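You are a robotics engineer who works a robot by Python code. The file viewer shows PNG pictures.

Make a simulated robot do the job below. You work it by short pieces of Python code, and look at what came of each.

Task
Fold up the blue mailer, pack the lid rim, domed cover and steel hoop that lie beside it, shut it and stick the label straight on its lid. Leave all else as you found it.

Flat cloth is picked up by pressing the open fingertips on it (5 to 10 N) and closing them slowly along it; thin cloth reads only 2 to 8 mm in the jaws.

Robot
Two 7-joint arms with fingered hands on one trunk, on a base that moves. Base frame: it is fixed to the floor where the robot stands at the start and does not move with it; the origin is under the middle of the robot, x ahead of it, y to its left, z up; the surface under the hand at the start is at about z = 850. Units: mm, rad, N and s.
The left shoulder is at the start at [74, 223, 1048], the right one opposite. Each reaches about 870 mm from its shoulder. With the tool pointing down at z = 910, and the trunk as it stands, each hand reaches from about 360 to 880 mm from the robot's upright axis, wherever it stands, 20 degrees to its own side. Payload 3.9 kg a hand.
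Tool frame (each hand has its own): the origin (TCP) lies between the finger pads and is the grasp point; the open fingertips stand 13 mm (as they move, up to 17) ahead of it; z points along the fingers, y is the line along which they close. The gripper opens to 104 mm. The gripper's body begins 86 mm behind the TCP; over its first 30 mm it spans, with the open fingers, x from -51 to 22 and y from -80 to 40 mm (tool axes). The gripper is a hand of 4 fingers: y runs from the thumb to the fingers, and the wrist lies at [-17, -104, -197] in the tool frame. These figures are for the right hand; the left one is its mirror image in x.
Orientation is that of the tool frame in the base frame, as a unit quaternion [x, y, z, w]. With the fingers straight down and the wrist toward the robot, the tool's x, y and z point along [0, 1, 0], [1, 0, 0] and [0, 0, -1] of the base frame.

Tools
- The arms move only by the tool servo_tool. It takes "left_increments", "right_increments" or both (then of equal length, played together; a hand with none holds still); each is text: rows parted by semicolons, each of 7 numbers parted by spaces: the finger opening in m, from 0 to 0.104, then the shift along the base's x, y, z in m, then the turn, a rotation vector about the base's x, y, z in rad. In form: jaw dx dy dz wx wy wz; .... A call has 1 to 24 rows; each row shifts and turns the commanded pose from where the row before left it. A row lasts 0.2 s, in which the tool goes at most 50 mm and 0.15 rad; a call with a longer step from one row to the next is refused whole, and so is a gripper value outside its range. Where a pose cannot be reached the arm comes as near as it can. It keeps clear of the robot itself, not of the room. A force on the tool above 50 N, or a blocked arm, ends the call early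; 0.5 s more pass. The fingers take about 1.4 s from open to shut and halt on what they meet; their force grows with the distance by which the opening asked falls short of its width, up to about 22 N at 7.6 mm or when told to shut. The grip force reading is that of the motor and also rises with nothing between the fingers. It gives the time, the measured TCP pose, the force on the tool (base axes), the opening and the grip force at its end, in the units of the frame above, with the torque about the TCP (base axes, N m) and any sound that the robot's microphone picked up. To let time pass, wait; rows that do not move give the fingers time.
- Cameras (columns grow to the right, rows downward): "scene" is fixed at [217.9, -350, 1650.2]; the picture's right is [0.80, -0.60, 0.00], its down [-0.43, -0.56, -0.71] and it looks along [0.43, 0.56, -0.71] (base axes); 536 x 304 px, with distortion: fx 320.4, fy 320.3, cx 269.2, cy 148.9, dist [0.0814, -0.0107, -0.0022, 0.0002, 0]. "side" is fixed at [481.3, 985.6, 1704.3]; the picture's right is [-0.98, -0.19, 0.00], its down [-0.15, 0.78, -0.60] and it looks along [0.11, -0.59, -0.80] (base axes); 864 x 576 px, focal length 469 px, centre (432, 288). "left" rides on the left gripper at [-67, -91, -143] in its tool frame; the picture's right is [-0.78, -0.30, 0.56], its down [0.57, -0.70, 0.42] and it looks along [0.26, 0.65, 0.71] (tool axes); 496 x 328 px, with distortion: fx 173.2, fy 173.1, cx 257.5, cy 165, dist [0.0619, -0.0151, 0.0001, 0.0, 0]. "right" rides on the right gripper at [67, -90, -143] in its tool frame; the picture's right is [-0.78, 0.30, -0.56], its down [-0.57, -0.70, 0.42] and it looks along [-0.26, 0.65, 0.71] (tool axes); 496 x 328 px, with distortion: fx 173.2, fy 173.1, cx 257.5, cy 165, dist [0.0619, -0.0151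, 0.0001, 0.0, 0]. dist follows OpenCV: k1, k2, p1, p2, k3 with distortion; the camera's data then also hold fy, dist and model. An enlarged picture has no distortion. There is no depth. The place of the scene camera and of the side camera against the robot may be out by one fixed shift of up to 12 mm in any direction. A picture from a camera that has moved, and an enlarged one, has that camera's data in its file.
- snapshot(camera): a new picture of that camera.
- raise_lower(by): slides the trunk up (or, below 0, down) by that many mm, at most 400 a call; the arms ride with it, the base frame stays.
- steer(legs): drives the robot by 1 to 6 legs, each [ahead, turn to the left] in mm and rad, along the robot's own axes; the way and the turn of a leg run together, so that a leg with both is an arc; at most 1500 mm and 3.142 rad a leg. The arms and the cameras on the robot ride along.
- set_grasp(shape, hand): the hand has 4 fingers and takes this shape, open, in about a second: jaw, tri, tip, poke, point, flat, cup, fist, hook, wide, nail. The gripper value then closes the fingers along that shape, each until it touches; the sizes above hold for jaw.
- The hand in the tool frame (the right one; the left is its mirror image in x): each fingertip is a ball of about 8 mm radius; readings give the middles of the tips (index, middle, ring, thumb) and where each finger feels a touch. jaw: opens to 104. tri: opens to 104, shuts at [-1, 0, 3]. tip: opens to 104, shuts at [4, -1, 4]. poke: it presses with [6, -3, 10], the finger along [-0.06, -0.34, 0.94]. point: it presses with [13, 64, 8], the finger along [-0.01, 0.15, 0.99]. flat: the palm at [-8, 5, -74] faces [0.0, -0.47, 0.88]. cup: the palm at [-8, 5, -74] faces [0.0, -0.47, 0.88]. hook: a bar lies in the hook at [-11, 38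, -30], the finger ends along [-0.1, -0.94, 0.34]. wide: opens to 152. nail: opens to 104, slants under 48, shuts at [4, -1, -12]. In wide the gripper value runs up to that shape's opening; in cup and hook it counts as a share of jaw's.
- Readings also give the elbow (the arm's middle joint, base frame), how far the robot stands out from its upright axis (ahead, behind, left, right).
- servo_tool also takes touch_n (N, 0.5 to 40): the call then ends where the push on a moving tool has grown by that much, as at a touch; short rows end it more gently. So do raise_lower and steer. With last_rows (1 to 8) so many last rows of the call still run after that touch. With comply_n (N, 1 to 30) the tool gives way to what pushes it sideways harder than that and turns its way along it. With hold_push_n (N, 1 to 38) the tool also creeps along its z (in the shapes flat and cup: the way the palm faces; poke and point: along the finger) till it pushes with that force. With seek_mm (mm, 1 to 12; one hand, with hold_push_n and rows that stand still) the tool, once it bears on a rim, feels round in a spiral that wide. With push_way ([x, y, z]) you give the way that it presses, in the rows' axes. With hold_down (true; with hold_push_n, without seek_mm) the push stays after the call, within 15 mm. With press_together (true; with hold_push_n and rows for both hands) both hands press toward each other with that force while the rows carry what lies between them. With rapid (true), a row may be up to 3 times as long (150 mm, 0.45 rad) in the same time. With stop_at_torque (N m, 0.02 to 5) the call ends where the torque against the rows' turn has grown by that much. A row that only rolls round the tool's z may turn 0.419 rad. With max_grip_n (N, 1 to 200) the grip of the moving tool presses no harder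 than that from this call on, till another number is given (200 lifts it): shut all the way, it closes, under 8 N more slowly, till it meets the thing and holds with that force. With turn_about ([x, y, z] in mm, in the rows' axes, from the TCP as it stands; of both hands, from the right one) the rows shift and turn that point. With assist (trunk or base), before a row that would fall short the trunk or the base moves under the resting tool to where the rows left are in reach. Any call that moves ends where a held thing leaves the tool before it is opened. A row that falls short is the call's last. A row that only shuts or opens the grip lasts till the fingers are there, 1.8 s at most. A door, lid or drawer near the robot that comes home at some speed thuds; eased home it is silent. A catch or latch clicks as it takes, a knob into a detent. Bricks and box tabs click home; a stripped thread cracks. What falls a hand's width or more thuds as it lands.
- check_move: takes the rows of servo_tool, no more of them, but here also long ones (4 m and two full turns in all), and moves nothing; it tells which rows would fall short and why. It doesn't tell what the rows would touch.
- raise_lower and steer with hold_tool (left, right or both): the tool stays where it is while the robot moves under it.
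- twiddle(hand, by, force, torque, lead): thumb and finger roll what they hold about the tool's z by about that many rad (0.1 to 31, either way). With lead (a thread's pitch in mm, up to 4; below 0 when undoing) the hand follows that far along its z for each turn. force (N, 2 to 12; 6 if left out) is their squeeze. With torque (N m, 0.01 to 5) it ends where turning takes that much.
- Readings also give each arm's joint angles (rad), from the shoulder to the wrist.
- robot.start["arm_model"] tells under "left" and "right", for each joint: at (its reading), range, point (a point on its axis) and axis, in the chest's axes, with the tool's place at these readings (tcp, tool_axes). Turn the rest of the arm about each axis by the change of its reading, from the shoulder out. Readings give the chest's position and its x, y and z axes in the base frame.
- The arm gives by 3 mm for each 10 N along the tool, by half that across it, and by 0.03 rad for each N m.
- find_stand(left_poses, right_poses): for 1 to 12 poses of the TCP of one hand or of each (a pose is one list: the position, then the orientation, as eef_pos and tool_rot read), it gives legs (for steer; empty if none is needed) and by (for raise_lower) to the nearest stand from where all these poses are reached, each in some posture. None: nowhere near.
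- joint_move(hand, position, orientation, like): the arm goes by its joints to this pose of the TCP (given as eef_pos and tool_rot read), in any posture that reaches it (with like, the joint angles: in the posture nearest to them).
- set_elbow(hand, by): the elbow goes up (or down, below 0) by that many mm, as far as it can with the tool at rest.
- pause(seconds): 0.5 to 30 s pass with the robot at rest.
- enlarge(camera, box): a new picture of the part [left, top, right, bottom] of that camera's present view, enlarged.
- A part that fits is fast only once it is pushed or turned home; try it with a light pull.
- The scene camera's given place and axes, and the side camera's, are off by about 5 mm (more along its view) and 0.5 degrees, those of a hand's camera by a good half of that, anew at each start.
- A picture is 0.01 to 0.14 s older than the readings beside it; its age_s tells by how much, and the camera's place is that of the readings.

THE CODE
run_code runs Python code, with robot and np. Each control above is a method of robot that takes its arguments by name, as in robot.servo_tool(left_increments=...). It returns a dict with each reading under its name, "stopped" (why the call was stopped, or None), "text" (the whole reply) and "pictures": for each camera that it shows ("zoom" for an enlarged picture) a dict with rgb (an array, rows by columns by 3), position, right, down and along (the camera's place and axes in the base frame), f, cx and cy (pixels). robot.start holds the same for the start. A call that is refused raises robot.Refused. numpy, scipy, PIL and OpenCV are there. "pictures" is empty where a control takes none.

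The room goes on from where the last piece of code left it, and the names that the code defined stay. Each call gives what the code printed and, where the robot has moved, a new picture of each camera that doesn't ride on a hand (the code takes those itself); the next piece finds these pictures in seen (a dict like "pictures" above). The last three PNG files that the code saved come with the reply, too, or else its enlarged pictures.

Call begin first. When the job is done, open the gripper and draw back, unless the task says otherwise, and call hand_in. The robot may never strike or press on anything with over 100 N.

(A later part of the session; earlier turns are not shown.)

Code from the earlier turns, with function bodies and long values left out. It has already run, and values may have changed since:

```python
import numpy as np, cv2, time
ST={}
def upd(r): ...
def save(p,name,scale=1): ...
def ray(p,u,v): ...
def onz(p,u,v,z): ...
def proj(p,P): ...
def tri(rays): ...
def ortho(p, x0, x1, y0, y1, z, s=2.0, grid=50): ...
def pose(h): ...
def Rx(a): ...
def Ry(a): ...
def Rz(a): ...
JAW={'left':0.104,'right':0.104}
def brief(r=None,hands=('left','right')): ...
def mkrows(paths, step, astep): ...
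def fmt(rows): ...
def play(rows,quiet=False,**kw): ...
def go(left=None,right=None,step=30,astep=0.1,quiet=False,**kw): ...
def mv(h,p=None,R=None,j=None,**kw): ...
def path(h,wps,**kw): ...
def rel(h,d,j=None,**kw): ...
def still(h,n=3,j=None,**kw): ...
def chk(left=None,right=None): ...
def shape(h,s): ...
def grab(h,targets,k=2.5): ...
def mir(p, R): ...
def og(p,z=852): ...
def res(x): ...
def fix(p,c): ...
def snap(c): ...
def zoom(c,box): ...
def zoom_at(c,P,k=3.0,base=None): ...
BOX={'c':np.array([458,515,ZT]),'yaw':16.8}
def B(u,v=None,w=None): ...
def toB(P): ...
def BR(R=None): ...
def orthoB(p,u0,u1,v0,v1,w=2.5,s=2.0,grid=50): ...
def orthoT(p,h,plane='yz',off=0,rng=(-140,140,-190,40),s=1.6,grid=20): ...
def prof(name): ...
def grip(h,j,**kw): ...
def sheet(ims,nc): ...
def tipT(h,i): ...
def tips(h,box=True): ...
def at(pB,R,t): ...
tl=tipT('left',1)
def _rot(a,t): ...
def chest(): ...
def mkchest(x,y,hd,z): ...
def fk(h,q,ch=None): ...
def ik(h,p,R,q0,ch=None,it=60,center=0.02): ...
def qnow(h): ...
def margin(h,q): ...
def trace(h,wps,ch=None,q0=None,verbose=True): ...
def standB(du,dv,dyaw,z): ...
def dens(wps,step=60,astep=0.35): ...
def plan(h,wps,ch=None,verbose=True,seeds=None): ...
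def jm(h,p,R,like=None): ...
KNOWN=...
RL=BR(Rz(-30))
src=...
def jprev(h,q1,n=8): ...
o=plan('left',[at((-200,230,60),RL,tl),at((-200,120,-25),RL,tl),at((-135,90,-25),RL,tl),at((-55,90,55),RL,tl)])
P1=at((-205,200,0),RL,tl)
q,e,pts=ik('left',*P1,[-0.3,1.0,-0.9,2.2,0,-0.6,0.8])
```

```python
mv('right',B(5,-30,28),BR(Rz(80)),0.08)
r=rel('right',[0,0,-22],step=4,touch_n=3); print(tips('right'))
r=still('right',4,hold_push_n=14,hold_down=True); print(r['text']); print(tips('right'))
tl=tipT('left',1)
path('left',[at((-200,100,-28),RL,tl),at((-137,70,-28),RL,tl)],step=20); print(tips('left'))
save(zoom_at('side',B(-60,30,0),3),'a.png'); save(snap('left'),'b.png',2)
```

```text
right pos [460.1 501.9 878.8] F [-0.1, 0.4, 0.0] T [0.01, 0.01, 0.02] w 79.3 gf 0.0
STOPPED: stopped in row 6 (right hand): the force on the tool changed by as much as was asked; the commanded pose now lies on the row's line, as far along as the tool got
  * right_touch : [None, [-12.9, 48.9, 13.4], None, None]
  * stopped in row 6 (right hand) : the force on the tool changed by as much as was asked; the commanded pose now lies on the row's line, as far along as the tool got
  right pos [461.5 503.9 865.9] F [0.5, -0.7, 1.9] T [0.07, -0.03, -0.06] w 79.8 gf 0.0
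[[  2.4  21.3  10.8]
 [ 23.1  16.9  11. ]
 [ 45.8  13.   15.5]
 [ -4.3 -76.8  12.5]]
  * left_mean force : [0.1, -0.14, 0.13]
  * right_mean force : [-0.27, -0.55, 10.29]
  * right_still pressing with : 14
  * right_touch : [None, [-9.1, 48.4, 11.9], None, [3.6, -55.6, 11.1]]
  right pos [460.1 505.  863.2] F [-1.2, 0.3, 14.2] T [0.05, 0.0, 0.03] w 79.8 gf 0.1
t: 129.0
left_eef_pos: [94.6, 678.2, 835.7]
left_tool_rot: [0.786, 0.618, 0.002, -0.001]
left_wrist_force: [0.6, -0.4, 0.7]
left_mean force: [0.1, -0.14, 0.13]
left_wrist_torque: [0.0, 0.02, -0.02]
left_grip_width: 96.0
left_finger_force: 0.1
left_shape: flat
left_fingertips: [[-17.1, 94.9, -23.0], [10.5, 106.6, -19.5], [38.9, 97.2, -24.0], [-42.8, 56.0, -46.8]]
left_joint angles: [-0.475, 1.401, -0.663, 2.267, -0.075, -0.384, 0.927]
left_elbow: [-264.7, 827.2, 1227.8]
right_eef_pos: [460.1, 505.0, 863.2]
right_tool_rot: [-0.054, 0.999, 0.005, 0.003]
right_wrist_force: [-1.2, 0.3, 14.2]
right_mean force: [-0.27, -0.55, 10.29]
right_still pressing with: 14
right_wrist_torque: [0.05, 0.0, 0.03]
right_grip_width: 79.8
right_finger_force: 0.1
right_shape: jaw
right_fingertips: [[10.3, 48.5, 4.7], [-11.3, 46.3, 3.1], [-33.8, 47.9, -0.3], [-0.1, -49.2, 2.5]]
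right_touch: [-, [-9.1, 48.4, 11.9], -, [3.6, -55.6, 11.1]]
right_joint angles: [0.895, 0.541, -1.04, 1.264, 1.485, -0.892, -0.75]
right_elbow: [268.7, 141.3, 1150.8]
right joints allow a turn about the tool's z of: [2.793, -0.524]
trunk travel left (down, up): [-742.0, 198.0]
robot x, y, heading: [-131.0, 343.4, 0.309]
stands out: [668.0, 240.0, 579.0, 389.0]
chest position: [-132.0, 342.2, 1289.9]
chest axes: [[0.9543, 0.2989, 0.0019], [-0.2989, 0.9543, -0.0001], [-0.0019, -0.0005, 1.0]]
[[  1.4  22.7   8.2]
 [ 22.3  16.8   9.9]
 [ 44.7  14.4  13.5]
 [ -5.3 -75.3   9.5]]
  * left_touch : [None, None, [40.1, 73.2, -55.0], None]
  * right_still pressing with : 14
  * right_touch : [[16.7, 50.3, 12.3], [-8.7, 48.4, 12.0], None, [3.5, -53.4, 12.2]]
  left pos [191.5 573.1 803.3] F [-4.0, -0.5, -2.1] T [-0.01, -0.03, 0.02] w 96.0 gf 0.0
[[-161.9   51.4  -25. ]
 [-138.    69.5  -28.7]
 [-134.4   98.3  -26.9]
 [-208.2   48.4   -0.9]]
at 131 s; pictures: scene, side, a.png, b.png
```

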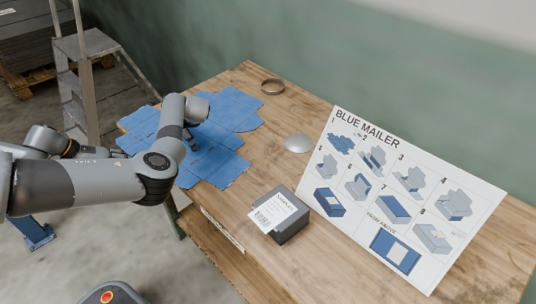

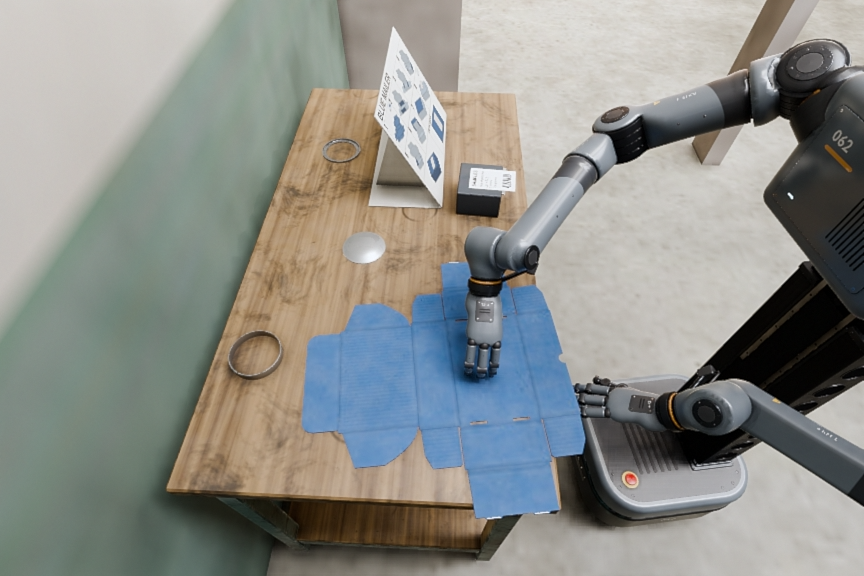

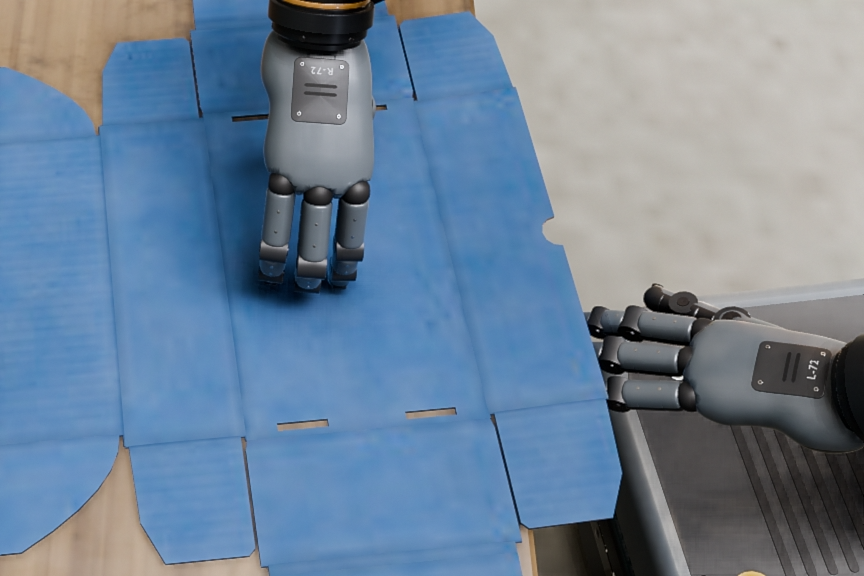

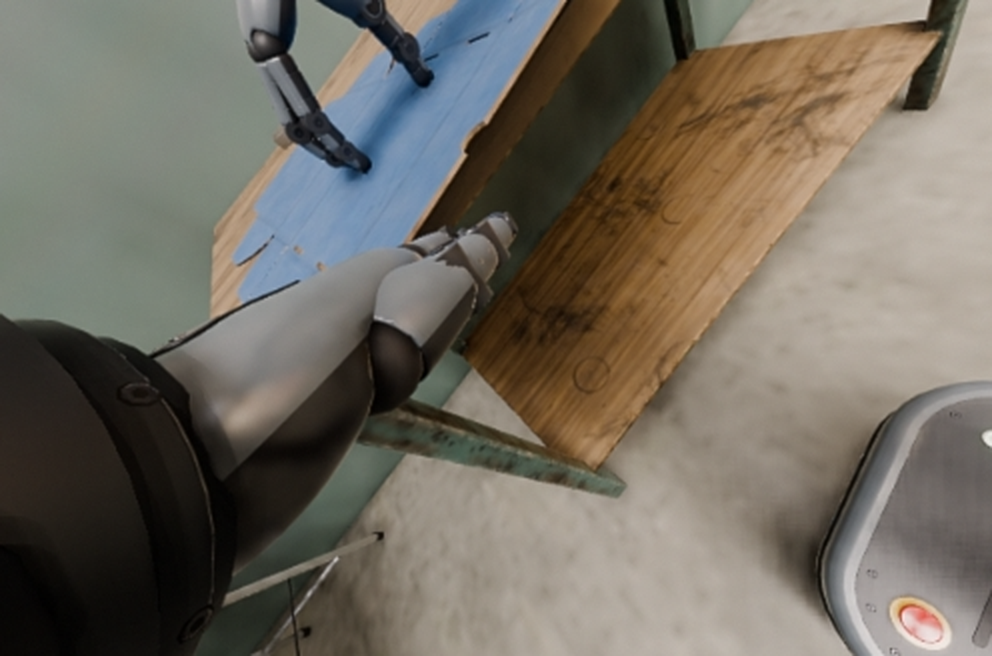

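```python
def meanF(h,s=0.6):
    r=upd(robot.pause(seconds=s)); F=np.array(r.get(h+'_mean force',r[h+'_wrist_force'])); return Rz(-BOX['yaw']).apply(F), r.get(h+'_touch')
def arcpt(th,r,off=10):
    t=np.radians(th); return np.array([-77-r*np.cos(t)-off*np.sin(t), 1+r*np.sin(t)-off*np.cos(t)])
for u,w in [(-141,-15),(-141,0),tuple(arcpt(25,57)),tuple(arcpt(45,57))]:
    mv('left',*at((u,70,w),RL,tl),step=8,quiet=True); print(round(u),round(w),meanF('left'),tips('left')[2])
save(zoom_at('side',B(-60,30,0),3),'a.png'); save(snap('right'),'b.png',2)
```

```text
-141 -15 (array([-1.7, -0.3, -3. ]), [None, None, [40.5, 76.6, -51.9], None]) [-132.2  100.5  -10.9]
-141 0 (array([-1.1, -0.1, -3.2]), [None, None, [40.4, 84.4, -47.3], None]) [-137.5  100.     2.7]
-133 16 (array([-1.7,  0.3, -3.6]), [None, None, [40.2, 84.5, -46.9], None]) [-125.8   99.5   21. ]
-124 34 (array([-3.3,  0.8, -2. ]), [None, None, [44.5, 102.7, -33.7], None]) [-117.6   98.7   46.7]
at 138 s; pictures: scene, side, a.png, b.png
```

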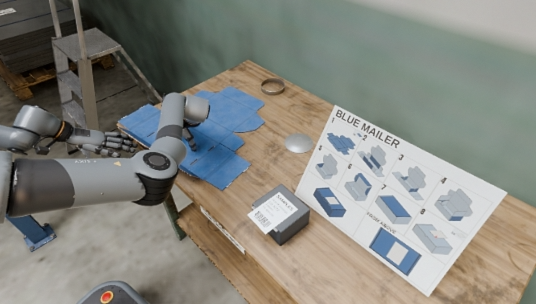

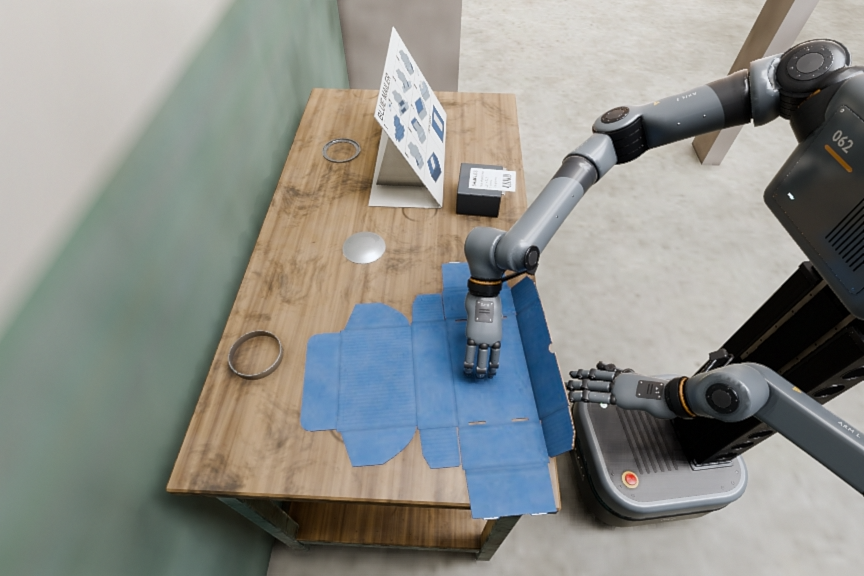

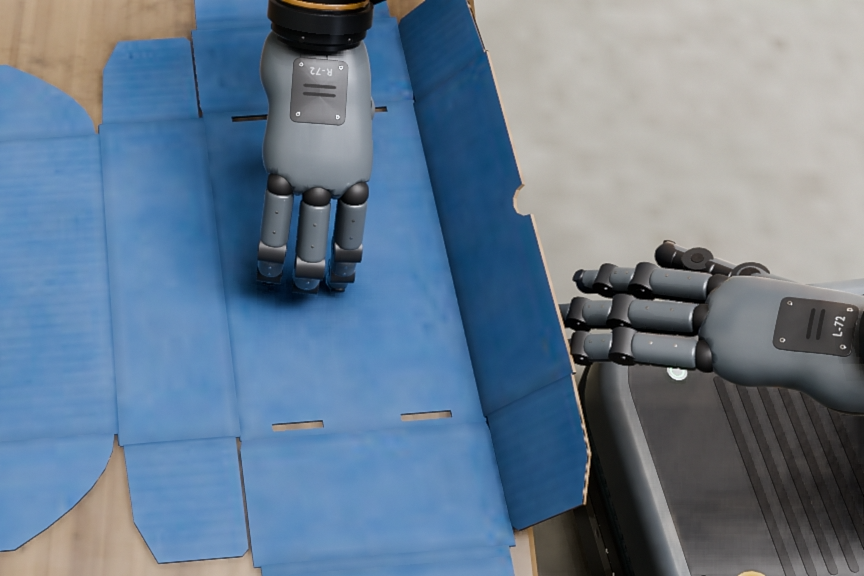

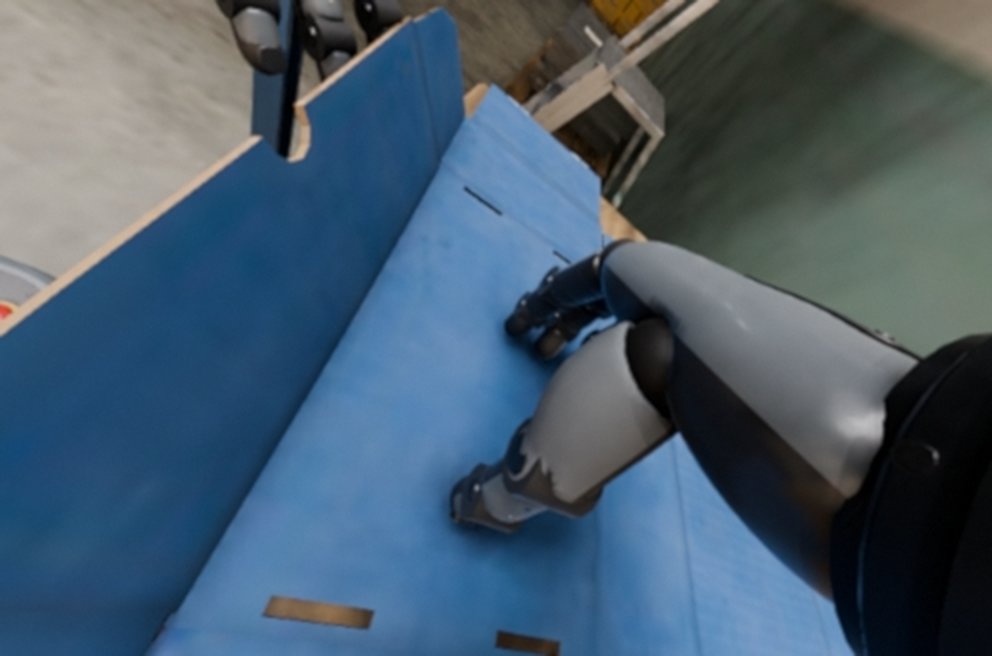

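```python
lib6=r'''
ANG=dict(F=0,Bk=0,FL=0,FR=0,BL=0,BR=0,SL=0,SR=0,IL=0,IR=0,L=0,DL=0,DR=0,T=0)
def _child(fr,o,d,ang):
    # fr=(O,X,Y,N); hinge at local point o, unfolded direction d (local 2-vector); returns frame with X=away from hinge, Y=along hinge (N x X)
    O,X,Y,N=fr; O2=O+o[0]*X+o[1]*Y; D=d[0]*X+d[1]*Y; Y2=np.cross(N,D); t=np.radians(ang)
    return (O2,D*np.cos(t)+N*np.sin(t),Y2,N*np.cos(t)-D*np.sin(t))
def frames(A=None):
    A={**ANG,**(A or {})}
    f={}; f['base']=(np.array([0,0,1.3]),np.array([1.,0,0]),np.array([0,1.,0]),np.array([0,0,1.]))
    f['F']=_child(f['base'],(-77,0),(-1,0),A['F']); f['Bk']=_child(f['base'],(77,0),(1,0),A['Bk'])
    f['FL']=_child(f['F'],(0,-118),(0,-1),A['FL']); f['FR']=_child(f['F'],(0,118),(0,1),A['FR'])
    f['BL']=_child(f['Bk'],(0,118),(0,1),A['BL']); f['BR']=_child(f['Bk'],(0,-118),(0,-1),A['BR'])
    for s,n in((1,'L'),(-1,'R')):
        f['S'+n]=_child(f['base'],(0,s*121.5),(0,s),A['S'+n]); f['P'+n]=_child(f['S'+n],(75,0),(1,0),A['I'+n]/2); f['I'+n]=_child(f['P'+n],(7.5,0),(1,0),A['I'+n]/2)
    f['L']=_child(f['Bk'],(75.5,0),(1,0),A['L']); f['T']=_child(f['L'],(150,0),(1,0),A['T'])
    f['DL']=_child(f['L'],(0,110.5),(0,1),A['DL']); f['DR']=_child(f['L'],(0,-110.5),(0,-1),A['DR'])
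    return f
_ear=np.array([(0,2),(67,2),(72,7),(72,56),(47,70),(0,74)],float)
_dust=np.array([(0,2),(10,4),(22,10),(34,20),(45,33),(55,48),(65.5,65),(65.5,119),(0,143)],float)
fl=np.array([1,-1.])
POLY={'base':np.array([(-77,-121.5),(77,-121.5),(77,121.5),(-77,121.5)]),'F':np.array([(0,-118),(76,-118),(76,118),(0,118)],float),'Bk':np.array([(0,-118),(75.5,-118),(75.5,118),(0,118)]),
 'FL':_ear,'FR':_ear*fl,'BL':_ear*fl,'BR':_ear,'DL':_dust*fl,'DR':_dust,
 'L':np.array([(0,-110.5),(150,-110.5),(150,110.5),(0,110.5)]),'T':np.array([(0,-105),(50,-105),(63,-99),(69,-86),(69,86),(63,99),(50,105),(0,105)],float)}
for n in 'LR':
    POLY['S'+n]=np.array([(0,-78.5),(75,-78.5),(75,78.5),(0,78.5)]); POLY['P'+n]=np.array([(0,-74),(7.5,-74),(7.5,74),(0,74)]); POLY['I'+n]=np.array([(0,-74),(71.5,-71),(71.5,71),(0,74)])
def pp(name,x,y,n=0,A=None):
    O,X,Y,N=frames(A)[name]; return O+x*X+y*Y+n*N
def polys(A=None,n=0):
    f=frames(A); return {k:f[k][0]+POLY[k][:,:1]*f[k][1]+POLY[k][:,1:]*f[k][2]+n*f[k][3] for k in POLY}
SLOTS=[np.array([(u-16,v-2.2,2.5),(u+16,v-2.2,2.5),(u+16,v+2.2,2.5),(u-16,v+2.2,2.5)]) for u in(-40.7,40.7) for v in(-114.6,114.6)]
def Bn(P): return BOX['c']+Rz(BOX['yaw']).apply(P)
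def overlay(p,A=None,scale=1,names=None,col=(255,255,0)):
    im=cv2.resize(p['rgb'],None,fx=scale,fy=scale,interpolation=cv2.INTER_CUBIC) if scale!=1 else p['rgb'].copy()
    for k,P in list(polys(A).items())+[('s',s) for s in SLOTS]:
        if names and k not in names: continue
        P=Bn(P)
        Q=np.vstack([np.linspace(a,b,12) for a,b in zip(P,np.roll(P,-1,0))])
        ok=((Q-p['position'])@p['along'])/np.linalg.norm(Q-p['position'],axis=1)>0.45
        uv=(proj(p,Q)+0.5)*scale-0.5
        for i in range(len(Q)-1):
            if ok[i] and ok[i+1] and i%2==0: cv2.line(im,tuple(np.round(uv[i]*8).astype(int)),tuple(np.round(uv[i+1]*8).astype(int)),col,1,cv2.LINE_AA,3)
    return im
def gradmaps(p,sig):
    g=np.log(p['rgb'].astype(np.float32)+12); g=cv2.GaussianBlur(g,(0,0),sig)
    return cv2.Sobel(g,cv2.CV_32F,1,0)/8*sig,cv2.Sobel(g,cv2.CV_32F,0,1)/8*sig
def escore(p,G,Ps):
    s=0
    for P in Ps:
        P=Bn(P)
        a=P; b=np.roll(P,-1,0); L=np.linalg.norm(b-a,axis=1)
        Q=[];D=[]
        for i in range(len(P)):
            k=max(1,int(L[i]/4)); t=(np.arange(k)+.5)/k; Q.append(a[i]+t[:,None]*(b[i]-a[i])); D.append(np.tile((b[i]-a[i])/L[i],(k,1)))
        Q=np.vstack(Q);D=np.vstack(D); uv=proj(p,Q); d=proj(p,Q+D)-uv; d/=np.linalg.norm(d,axis=1)[:,None]+1e-9
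        ok=((Q-p['position'])@p['along'])>20
        m=uv.astype(np.float32); gx=cv2.remap(G[0],m[:,:1],m[:,1:],cv2.INTER_LINEAR)[:,0]; gy=cv2.remap(G[1],m[:,:1],m[:,1:],cv2.INTER_LINEAR)[:,0]
        e=np.linalg.norm(-gx*d[:,1:]+gy*d[:,:1],axis=1); s+=(np.minimum(e,0.12)*ok).sum()
    return s
def fitang(pics,key,lo,hi,names=None,setit=True,step=0.5):
    pics=pics if isinstance(pics,list) else [pics]
    Gs=[gradmaps(p,1.5) for p in pics]; xs=np.arange(lo,hi+.01,step); sc=[]
    for a in xs:
        P=polys({key:a}); sc.append(sum(escore(p,G,[P[n] for n in (names or [key])]) for p,G in zip(pics,Gs)))
    a=float(xs[int(np.argmax(sc))])
    if setit: ANG[key]=a
    return a
from scipy.optimize import minimize
def fitpose(pics,names,sigs=(4,2,1.2),slots=True):
    pics=pics if isinstance(pics,list) else [pics]
    P=polys(n=0.8); Ps=[P[n] for n in names]+(SLOTS if slots else [])
    c0=BOX['c'].copy(); y0=BOX['yaw']; x=np.zeros(3)
    for sg in sigs:
        Gs=[gradmaps(p,sg) for p in pics]
        def f(x):
            BOX['c']=c0+[x[0],x[1],0]; BOX['yaw']=y0+x[2]/3
            return -sum(escore(p,G,Ps) for p,G in zip(pics,Gs))
        x=minimize(f,x,method='Nelder-Mead',options=dict(initial_simplex=x+np.vstack([np.zeros(3),np.eye(3)*sg]),xatol=0.1,fatol=0.05)).x
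    f(x); print('box',BOX['c'],'yaw %.2f'%BOX['yaw'],'shift',x[:2],'%.2f'%(x[2]/3))
def meanF(h,s=0.6):
    r=upd(robot.pause(seconds=s)); F=np.array(r.get(h+'_mean force',r[h+'_wrist_force'])); return Rz(-BOX['yaw']).apply(F), r.get(h+'_touch')
def tipT(h,i): return np.array(ST[h+'_fingertips'][i],float)
def tips(h,box=True):
    P,R=pose(h); T=P+R.apply(np.array(ST[h+'_fingertips'],float))
    return toB(T) if box else T
def at(pB,R,t): return B(pB)-R.apply(np.array(t,float)),R
def grip(h,j,**kw):
    r=upd(robot.servo_tool(**{h+'_increments':fmt([[j,0,0,0,0,0,0]])},**kw)); JAW[h]=j; return r
def sheet(ims,nc):
    ims=list(ims)
    while len(ims)%nc: ims.append(ims[0]*0)
    return np.vstack([np.hstack(ims[i:i+nc]) for i in range(0,len(ims),nc)])
'''
open('lib6.py','w').write(lib6); exec(lib6)
z=zoom('side',[280,240,600,540])
fitpose(z,['T','DL','DR','BL','BR','IL','IR'])
print('held',fitang(z,'F',20,80,['F','FL','FR']))
mv('left',*at((-185,70,30),RL,tl),step=10); 
for i in range(3):
    upd(robot.pause(seconds=2)); z=zoom('side',[280,240,600,540]); print('free',fitang(z,'F',0,80,['F','FL','FR']))
save(overlay(z,scale=1.5),'a.png')
```

```text
box [452.1 532.6 850.7] yaw 15.33 shift [2.5 2.6] -0.87
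held 53.0
  * right_still pressing with : 14
  * right_touch : [None, [-9.1, 48.2, 11.8], None, [4.2, -52.7, 11.9]]
  left pos [152.1 565.7 859.6] F [-0.1, 0.3, 0.0] T [-0.01, 0.02, -0.02] w 96.0 gf 0.1
free 24.5
free 24.5
free 24.5
at 147 s; pictures: scene, side, a.png
```

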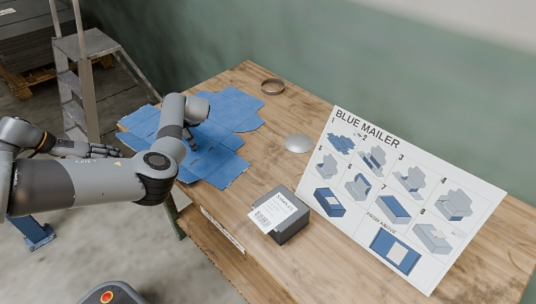

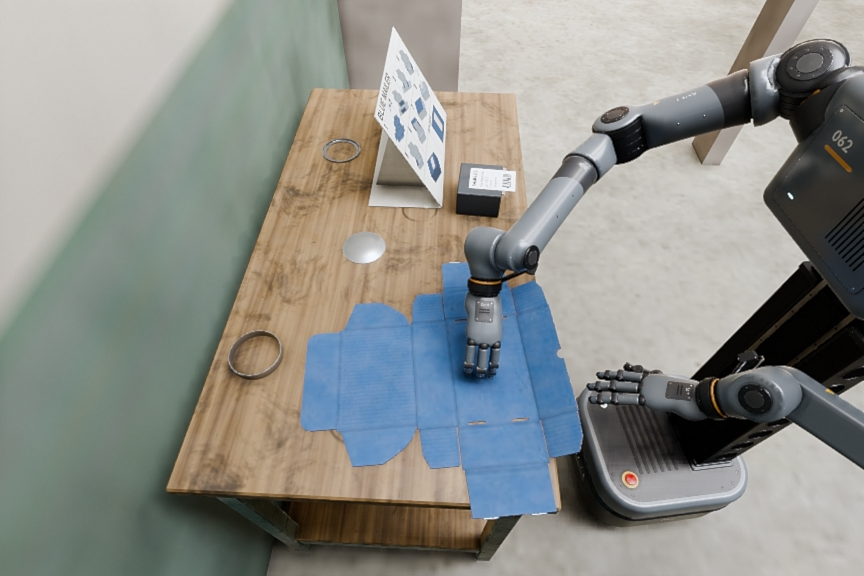

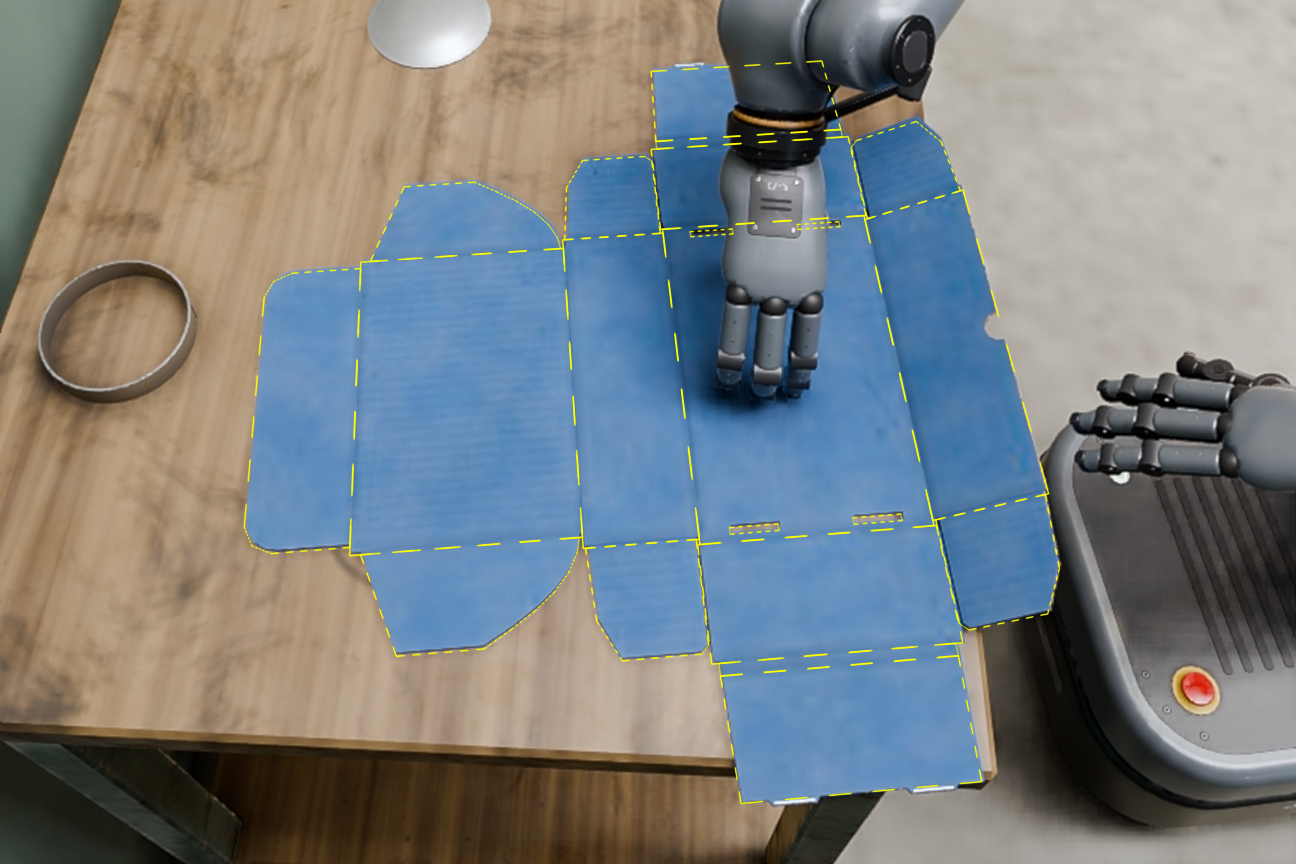

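```python
KNOWN|={'left_still pressing with','right_still pressing with','left_mean force','right_mean force','left_touch','right_touch'}
r=still('right',3,hold_push_n=22,hold_down=True)
RL=BR(Rz(-20)); tl=np.array([10.5,106.6,-19.5]); V=-5
def W(th,r,off=10): u,w=arcpt(th,r,off); return at((u,V,w),RL,tl)
pth=[at((-185,V,0),RL,tl),at((-142,V,3),RL,tl),W(30,56),W(45,55),W(60,55),W(75,55),W(90,55),W(105,55),W(118,55)]
print(chk(left=pth))
path('left',pth[:2],step=20)
for w in pth[2:7]:
    mv('left',*w,step=8,quiet=True); print(meanF('left'),tips('left')[1:3].tolist())
z=zoom('side',[280,240,600,540]); fitpose(z,['T','DL','DR','BL','BR','IL','IR']); print('held',fitang(z,'F',60,120,['F','FL','FR']))
save(overlay(z,scale=1.5),'a.png'); save(snap('right'),'b.png',2)
```

```text
right pos [463.  505.7 863.7] F [1.1, 1.2, 21.1] T [-0.04, -0.06, -0.13] w 78.8 gf 0.2
every row is in reach
left fingertips at the last pose, as now bent (base frame): [[383.0, 486.0, 909.0], [396.0, 513.0, 904.0], [390.0, 542.0, 909.0], [342.0, 464.0, 932.0]]
  left pos [210.8 489.2 833.7] F [-0.3, -0.3, 0.1] T [0.03, 0.04, 0.0] w 96.0 gf 0.1
(array([-0.3,  0.1, -1.2]), [None, None, [40.3, 88.3, -43.5], None]) [[-131.78216807037126, -5.882675371482662, 19.076319672221302], [-131.47362414329226, 24.38507596565797, 23.144246618232046]]
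(array([-1.4, -0.6, -2. ]), [None, [15.8, 109.9, -24.6], [42.9, 97.0, -27.2], None]) [[-124.25435976647945, -2.3272575289898905, 31.68436774576662], [-125.38358601778134, 25.832265272122456, 33.637857875510576]]
(array([-3.5,  0.3, -2.6]), [None, None, [43.7, 101.7, -31.7], None]) [[-113.34990458023951, -3.803257524603896, 43.98113388469369], [-112.4674608693625, 26.490141566644812, 49.62216788525302]]
(array([-4. ,  0.9, -2.7]), [None, None, [44.2, 105.5, -22.3], None]) [[-102.70792261445898, -4.259937006709672, 51.117817585765124], [-102.02599175502395, 25.162695049895337, 54.99772649765828]]
(array([-3.7,  0.5, -1.2]), [None, None, [44.7, 107.5, -25.2], None]) [[-85.95883550717801, -6.4619071966451616, 57.1173707183176], [-82.95833563117806, 23.091305815135655, 62.64770535325897]]
box [452.2 532.3 850.7] yaw 15.38 shift [ 0.1 -0.3] 0.05
held 95.0
at 158 s; pictures: scene, side, a.png, b.png
```

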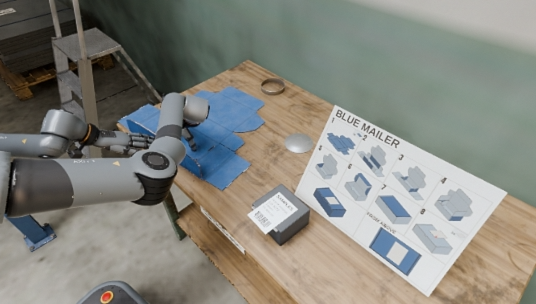

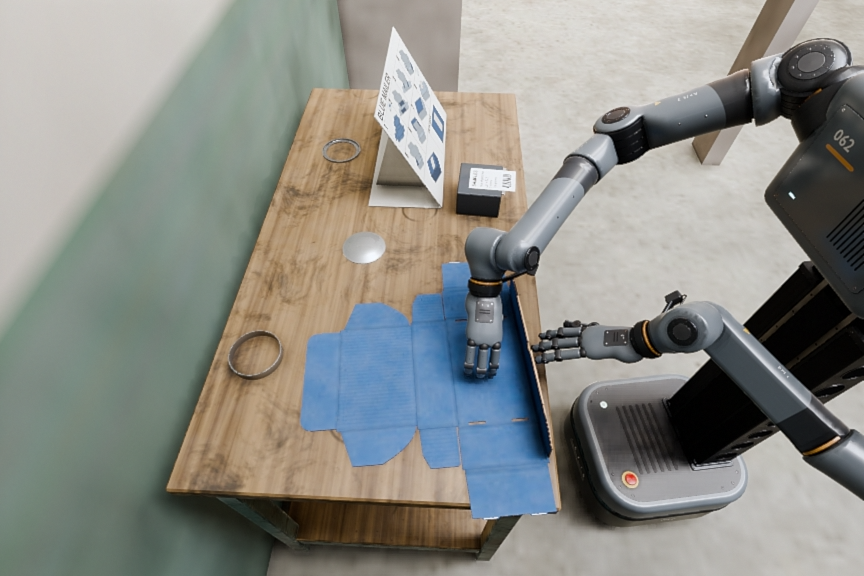

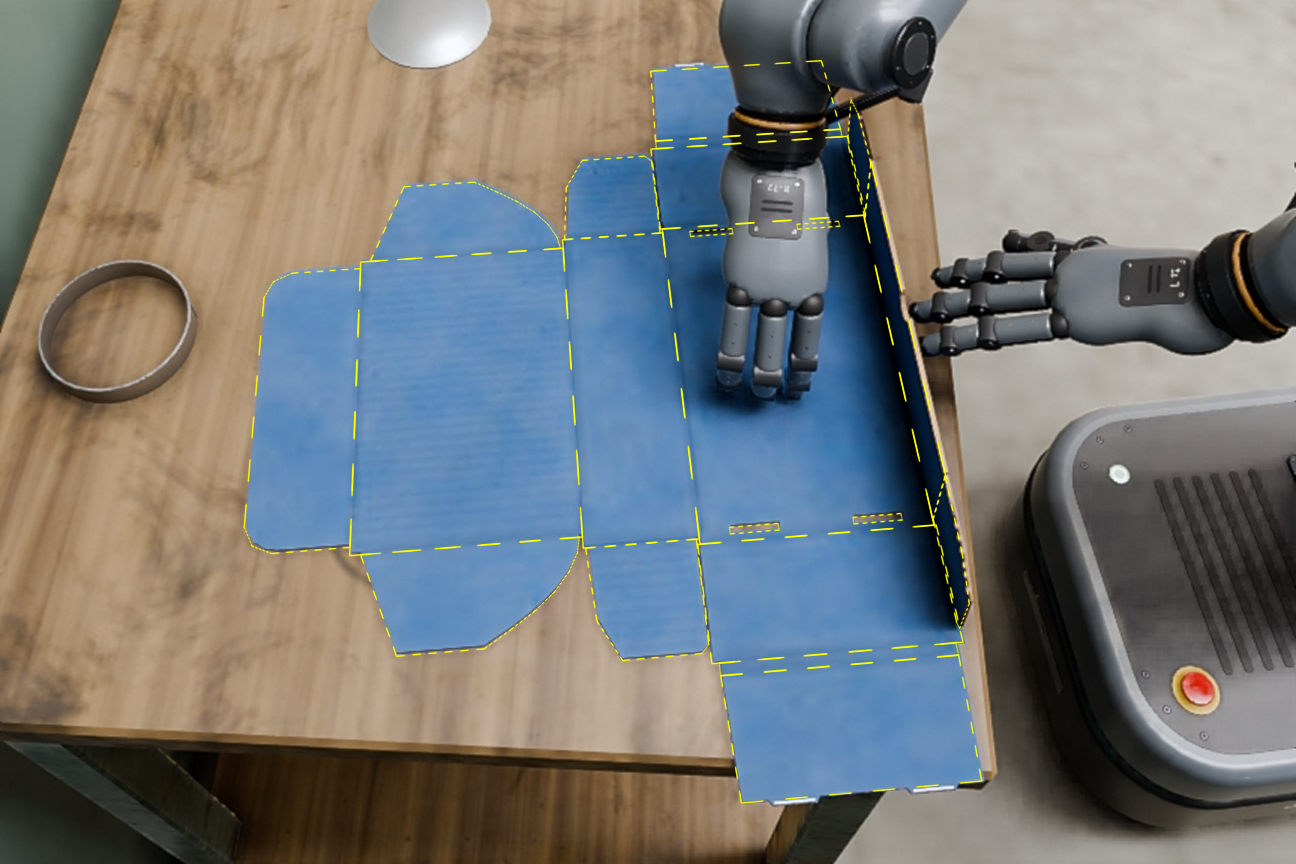

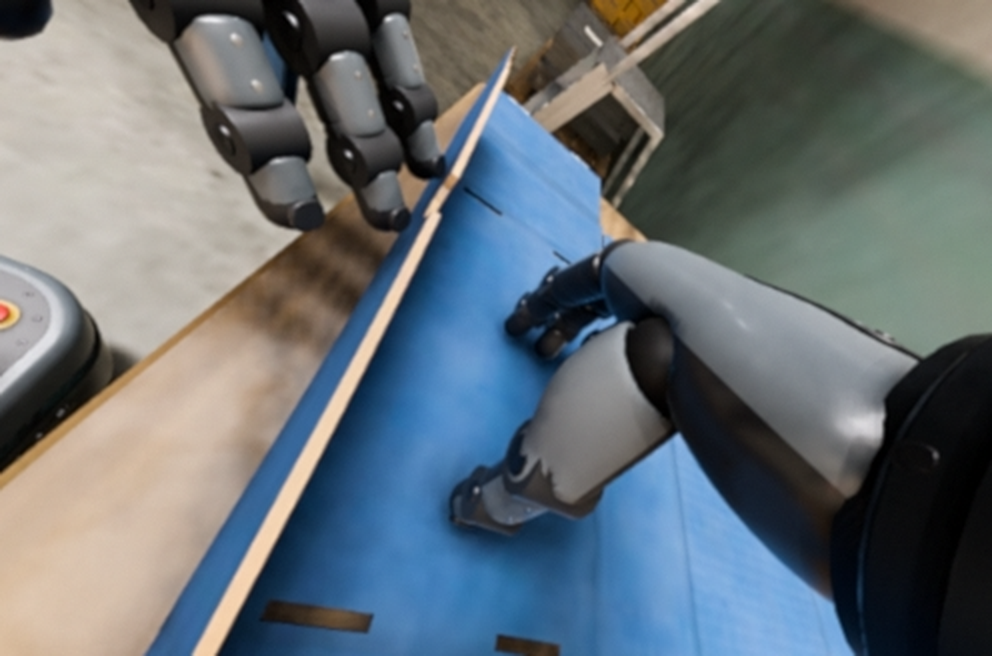

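```python
def sidez(): return zoom('side',[280,240,600,540])
path('left',[W(100,54),W(111,54)],step=6); print(meanF('left'),tips('left')[1:3].tolist())
print('held',fitang([sidez(),snap('right')],'F',95,135,['F','FL','FR']))
path('left',[W(90,54),W(65,56)],step=10); upd(robot.pause(seconds=1))
z=sidez(); rr=snap('right'); print('free',fitang([z,rr],'F',60,120,['F','FL','FR']))
save(overlay(z,scale=1.5),'a.png'); save(overlay(rr,scale=2),'b.png')
```

```text
left pos [282.9 507.8 887.6] F [-3.1, -1.6, 1.6] T [0.05, -0.11, -0.11] w 96.0 gf 0.2
(array([-3.5, -0.3,  0.9]), [None, [15.3, 114.2, -17.2], None, None]) [[-67.79478685939097, -4.162046673201302, 55.274340777179546], [-64.33122176361911, 24.005623645355247, 61.665433457814075]]
held 111.5
  left pos [239.4 495.3 876. ] F [0.3, 0.0, -0.3] T [-0.02, -0.02, -0.04] w 96.0 gf 0.0
free 74.5
at 163 s; pictures: scene, side, a.png, b.png
```

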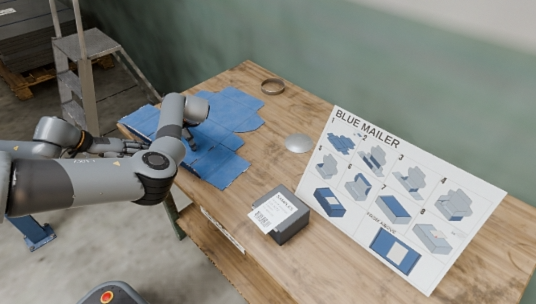

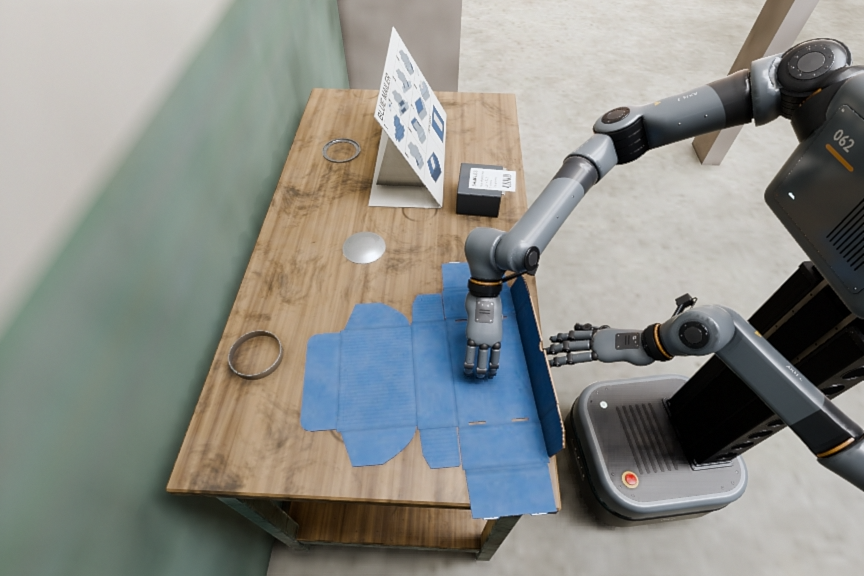

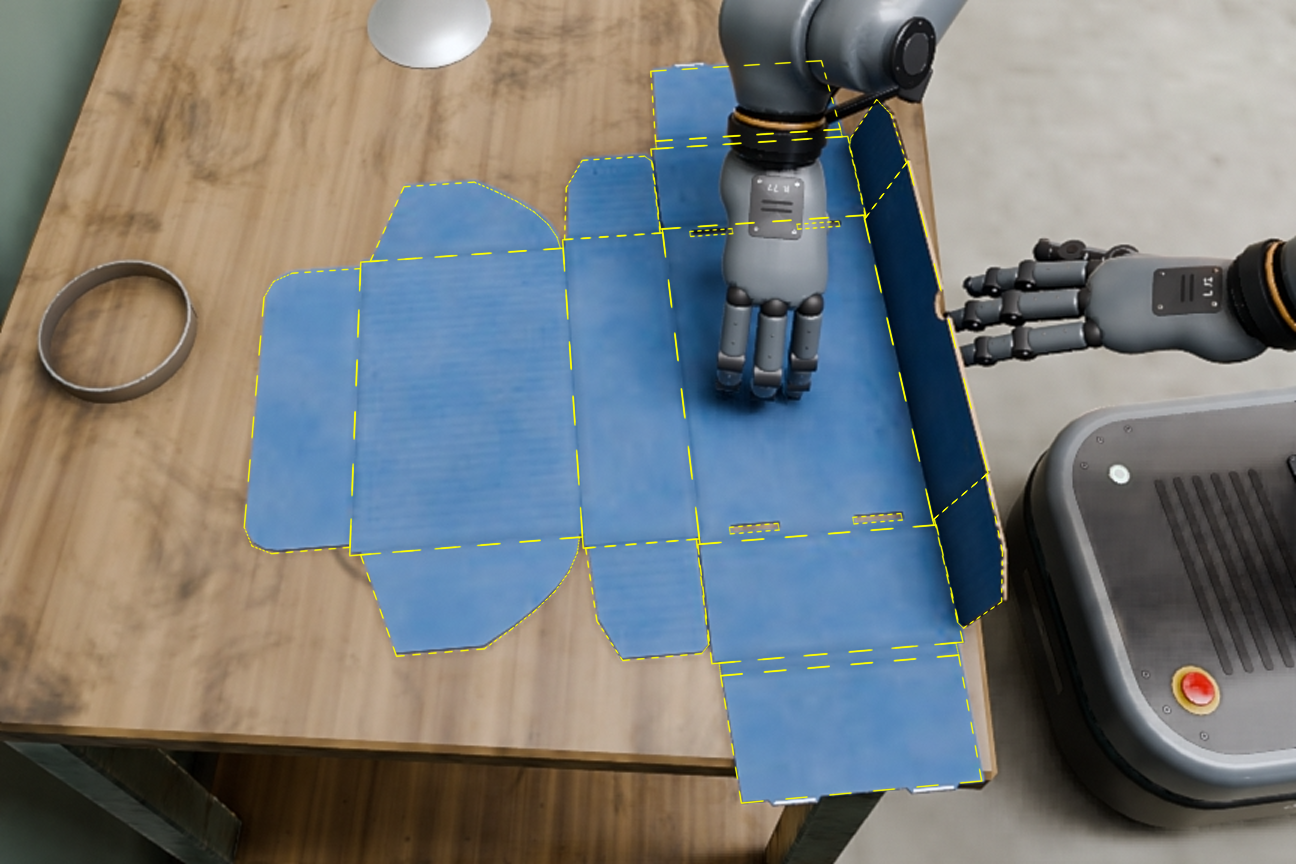

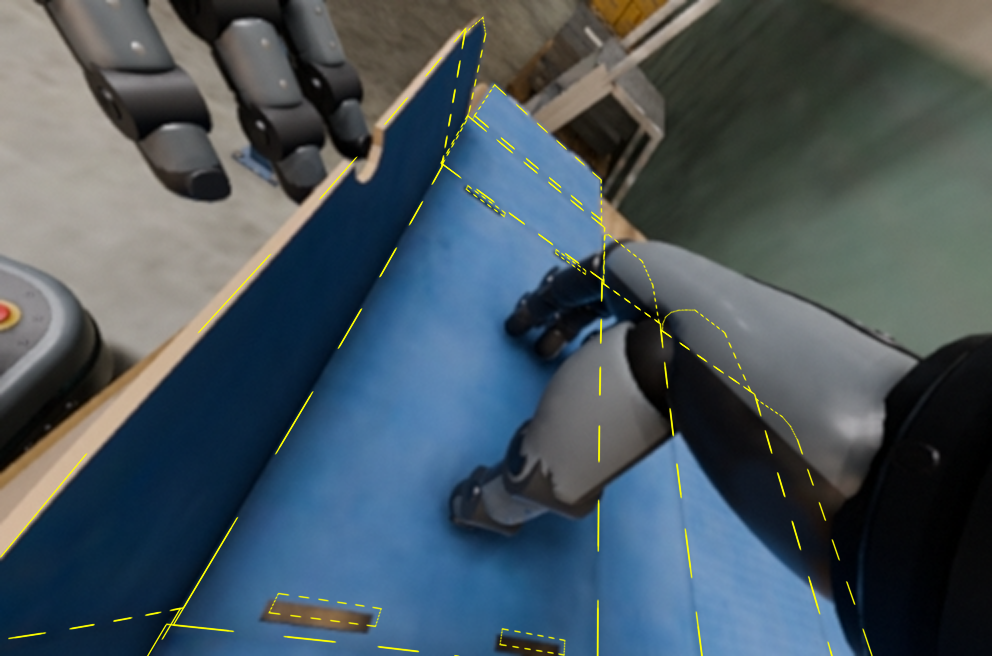

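```python
path('left',[W(80,54),W(95,54),W(110,53),W(119,52),W(127,52)],step=7); print(meanF('left'),tips('left')[1:3].round(1).tolist())
print('held',fitang([sidez(),snap('right')],'F',105,145,['F','FL','FR']))
path('left',[W(110,54),W(90,54),W(65,56)],step=10); upd(robot.pause(seconds=1))
z=sidez(); rr=snap('right'); print('free',fitang([z,rr],'F',70,120,['F','FL','FR']))
save(overlay(rr,scale=2),'b.png')
```

```text
left pos [294.3 512.4 882.1] F [-4.9, -0.9, 1.4] T [0.03, -0.21, -0.09] w 96.0 gf 0.0
(array([-4.6,  0.1,  1.1]), [None, [16.4, 116.1, -20.1], None, None]) [[-53.0, -2.8, 51.0], [-52.2, 26.5, 57.0]]
held 105.0
  left pos [241.2 495.  876.8] F [0.2, 0.0, 0.3] T [0.01, 0.02, 0.01] w 96.0 gf 0.0
free 87.0
at 169 s; pictures: scene, side, b.png
```

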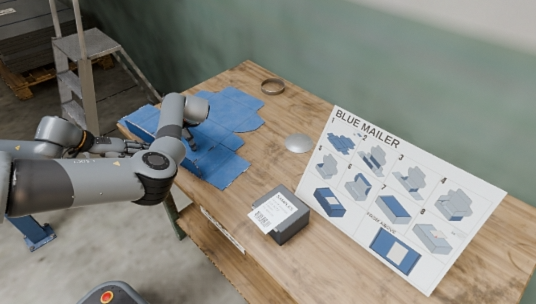

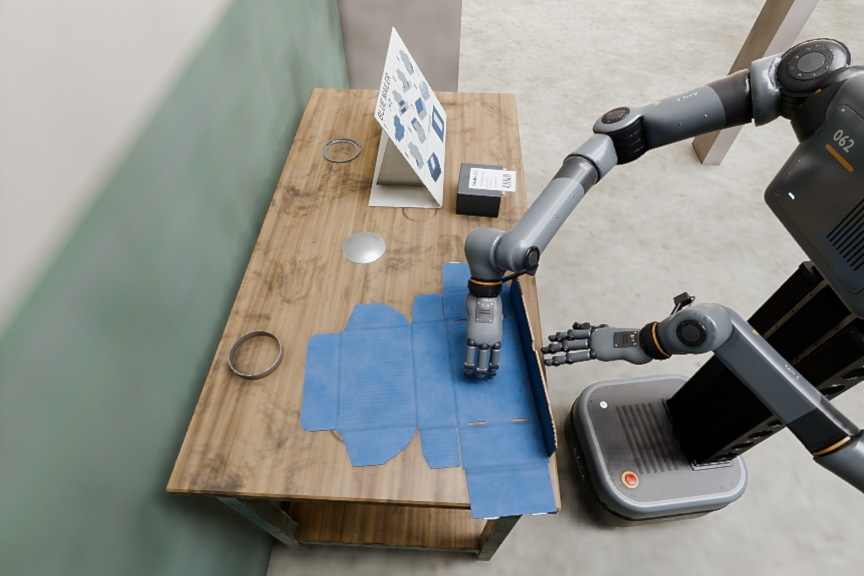

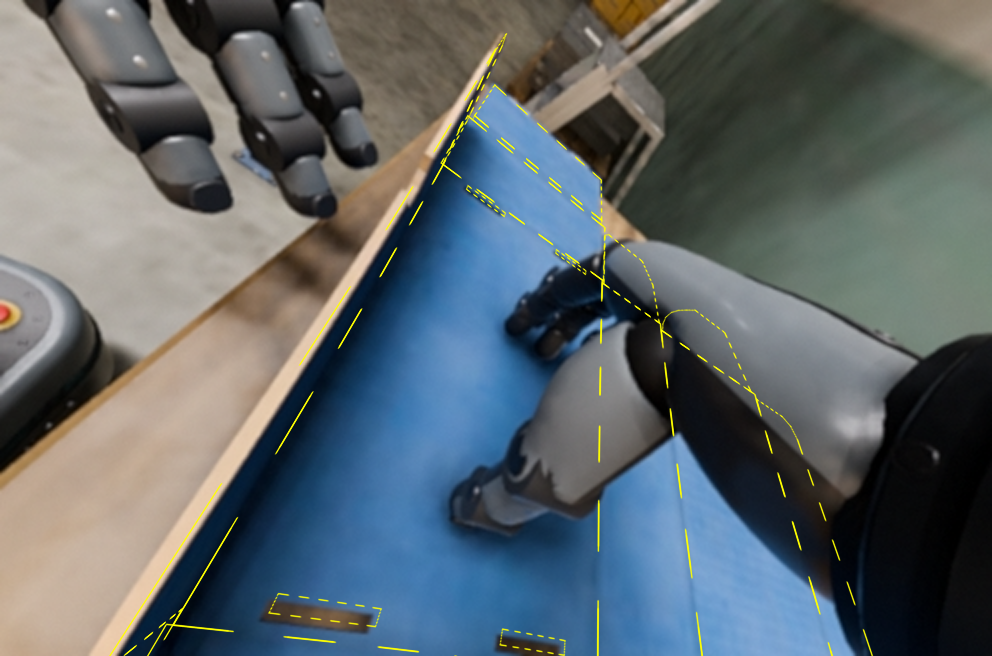

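```python
path('left',[at((-170,V,60),RL,tl),at((-170,200,130),RL,tl)],step=25)
sd=snap('side'); sc=snap('scene')
za=zoom('side',[140,430,360,576]); zb=zoom('side',[440,430,660,576]); zc=zoom('scene',[140,170,260,280])
save(za,'a.png'); save(zb,'b.png'); save(zc,'c.png',2)
```

```text
* left hand out of reach, approached as far as the arm can : row 9 (row 9: joint 3, 4 at its end (1 is at the shoulder); short by 25.0 mm and 0.0 rad)
  left pos [153.8 592.6 929.7] F [0.4, 0.6, -0.3] T [0.01, 0.0, -0.04] w 96.0 gf 0.1
at 173 s; pictures: scene, side, a.png, b.png, c.png
```

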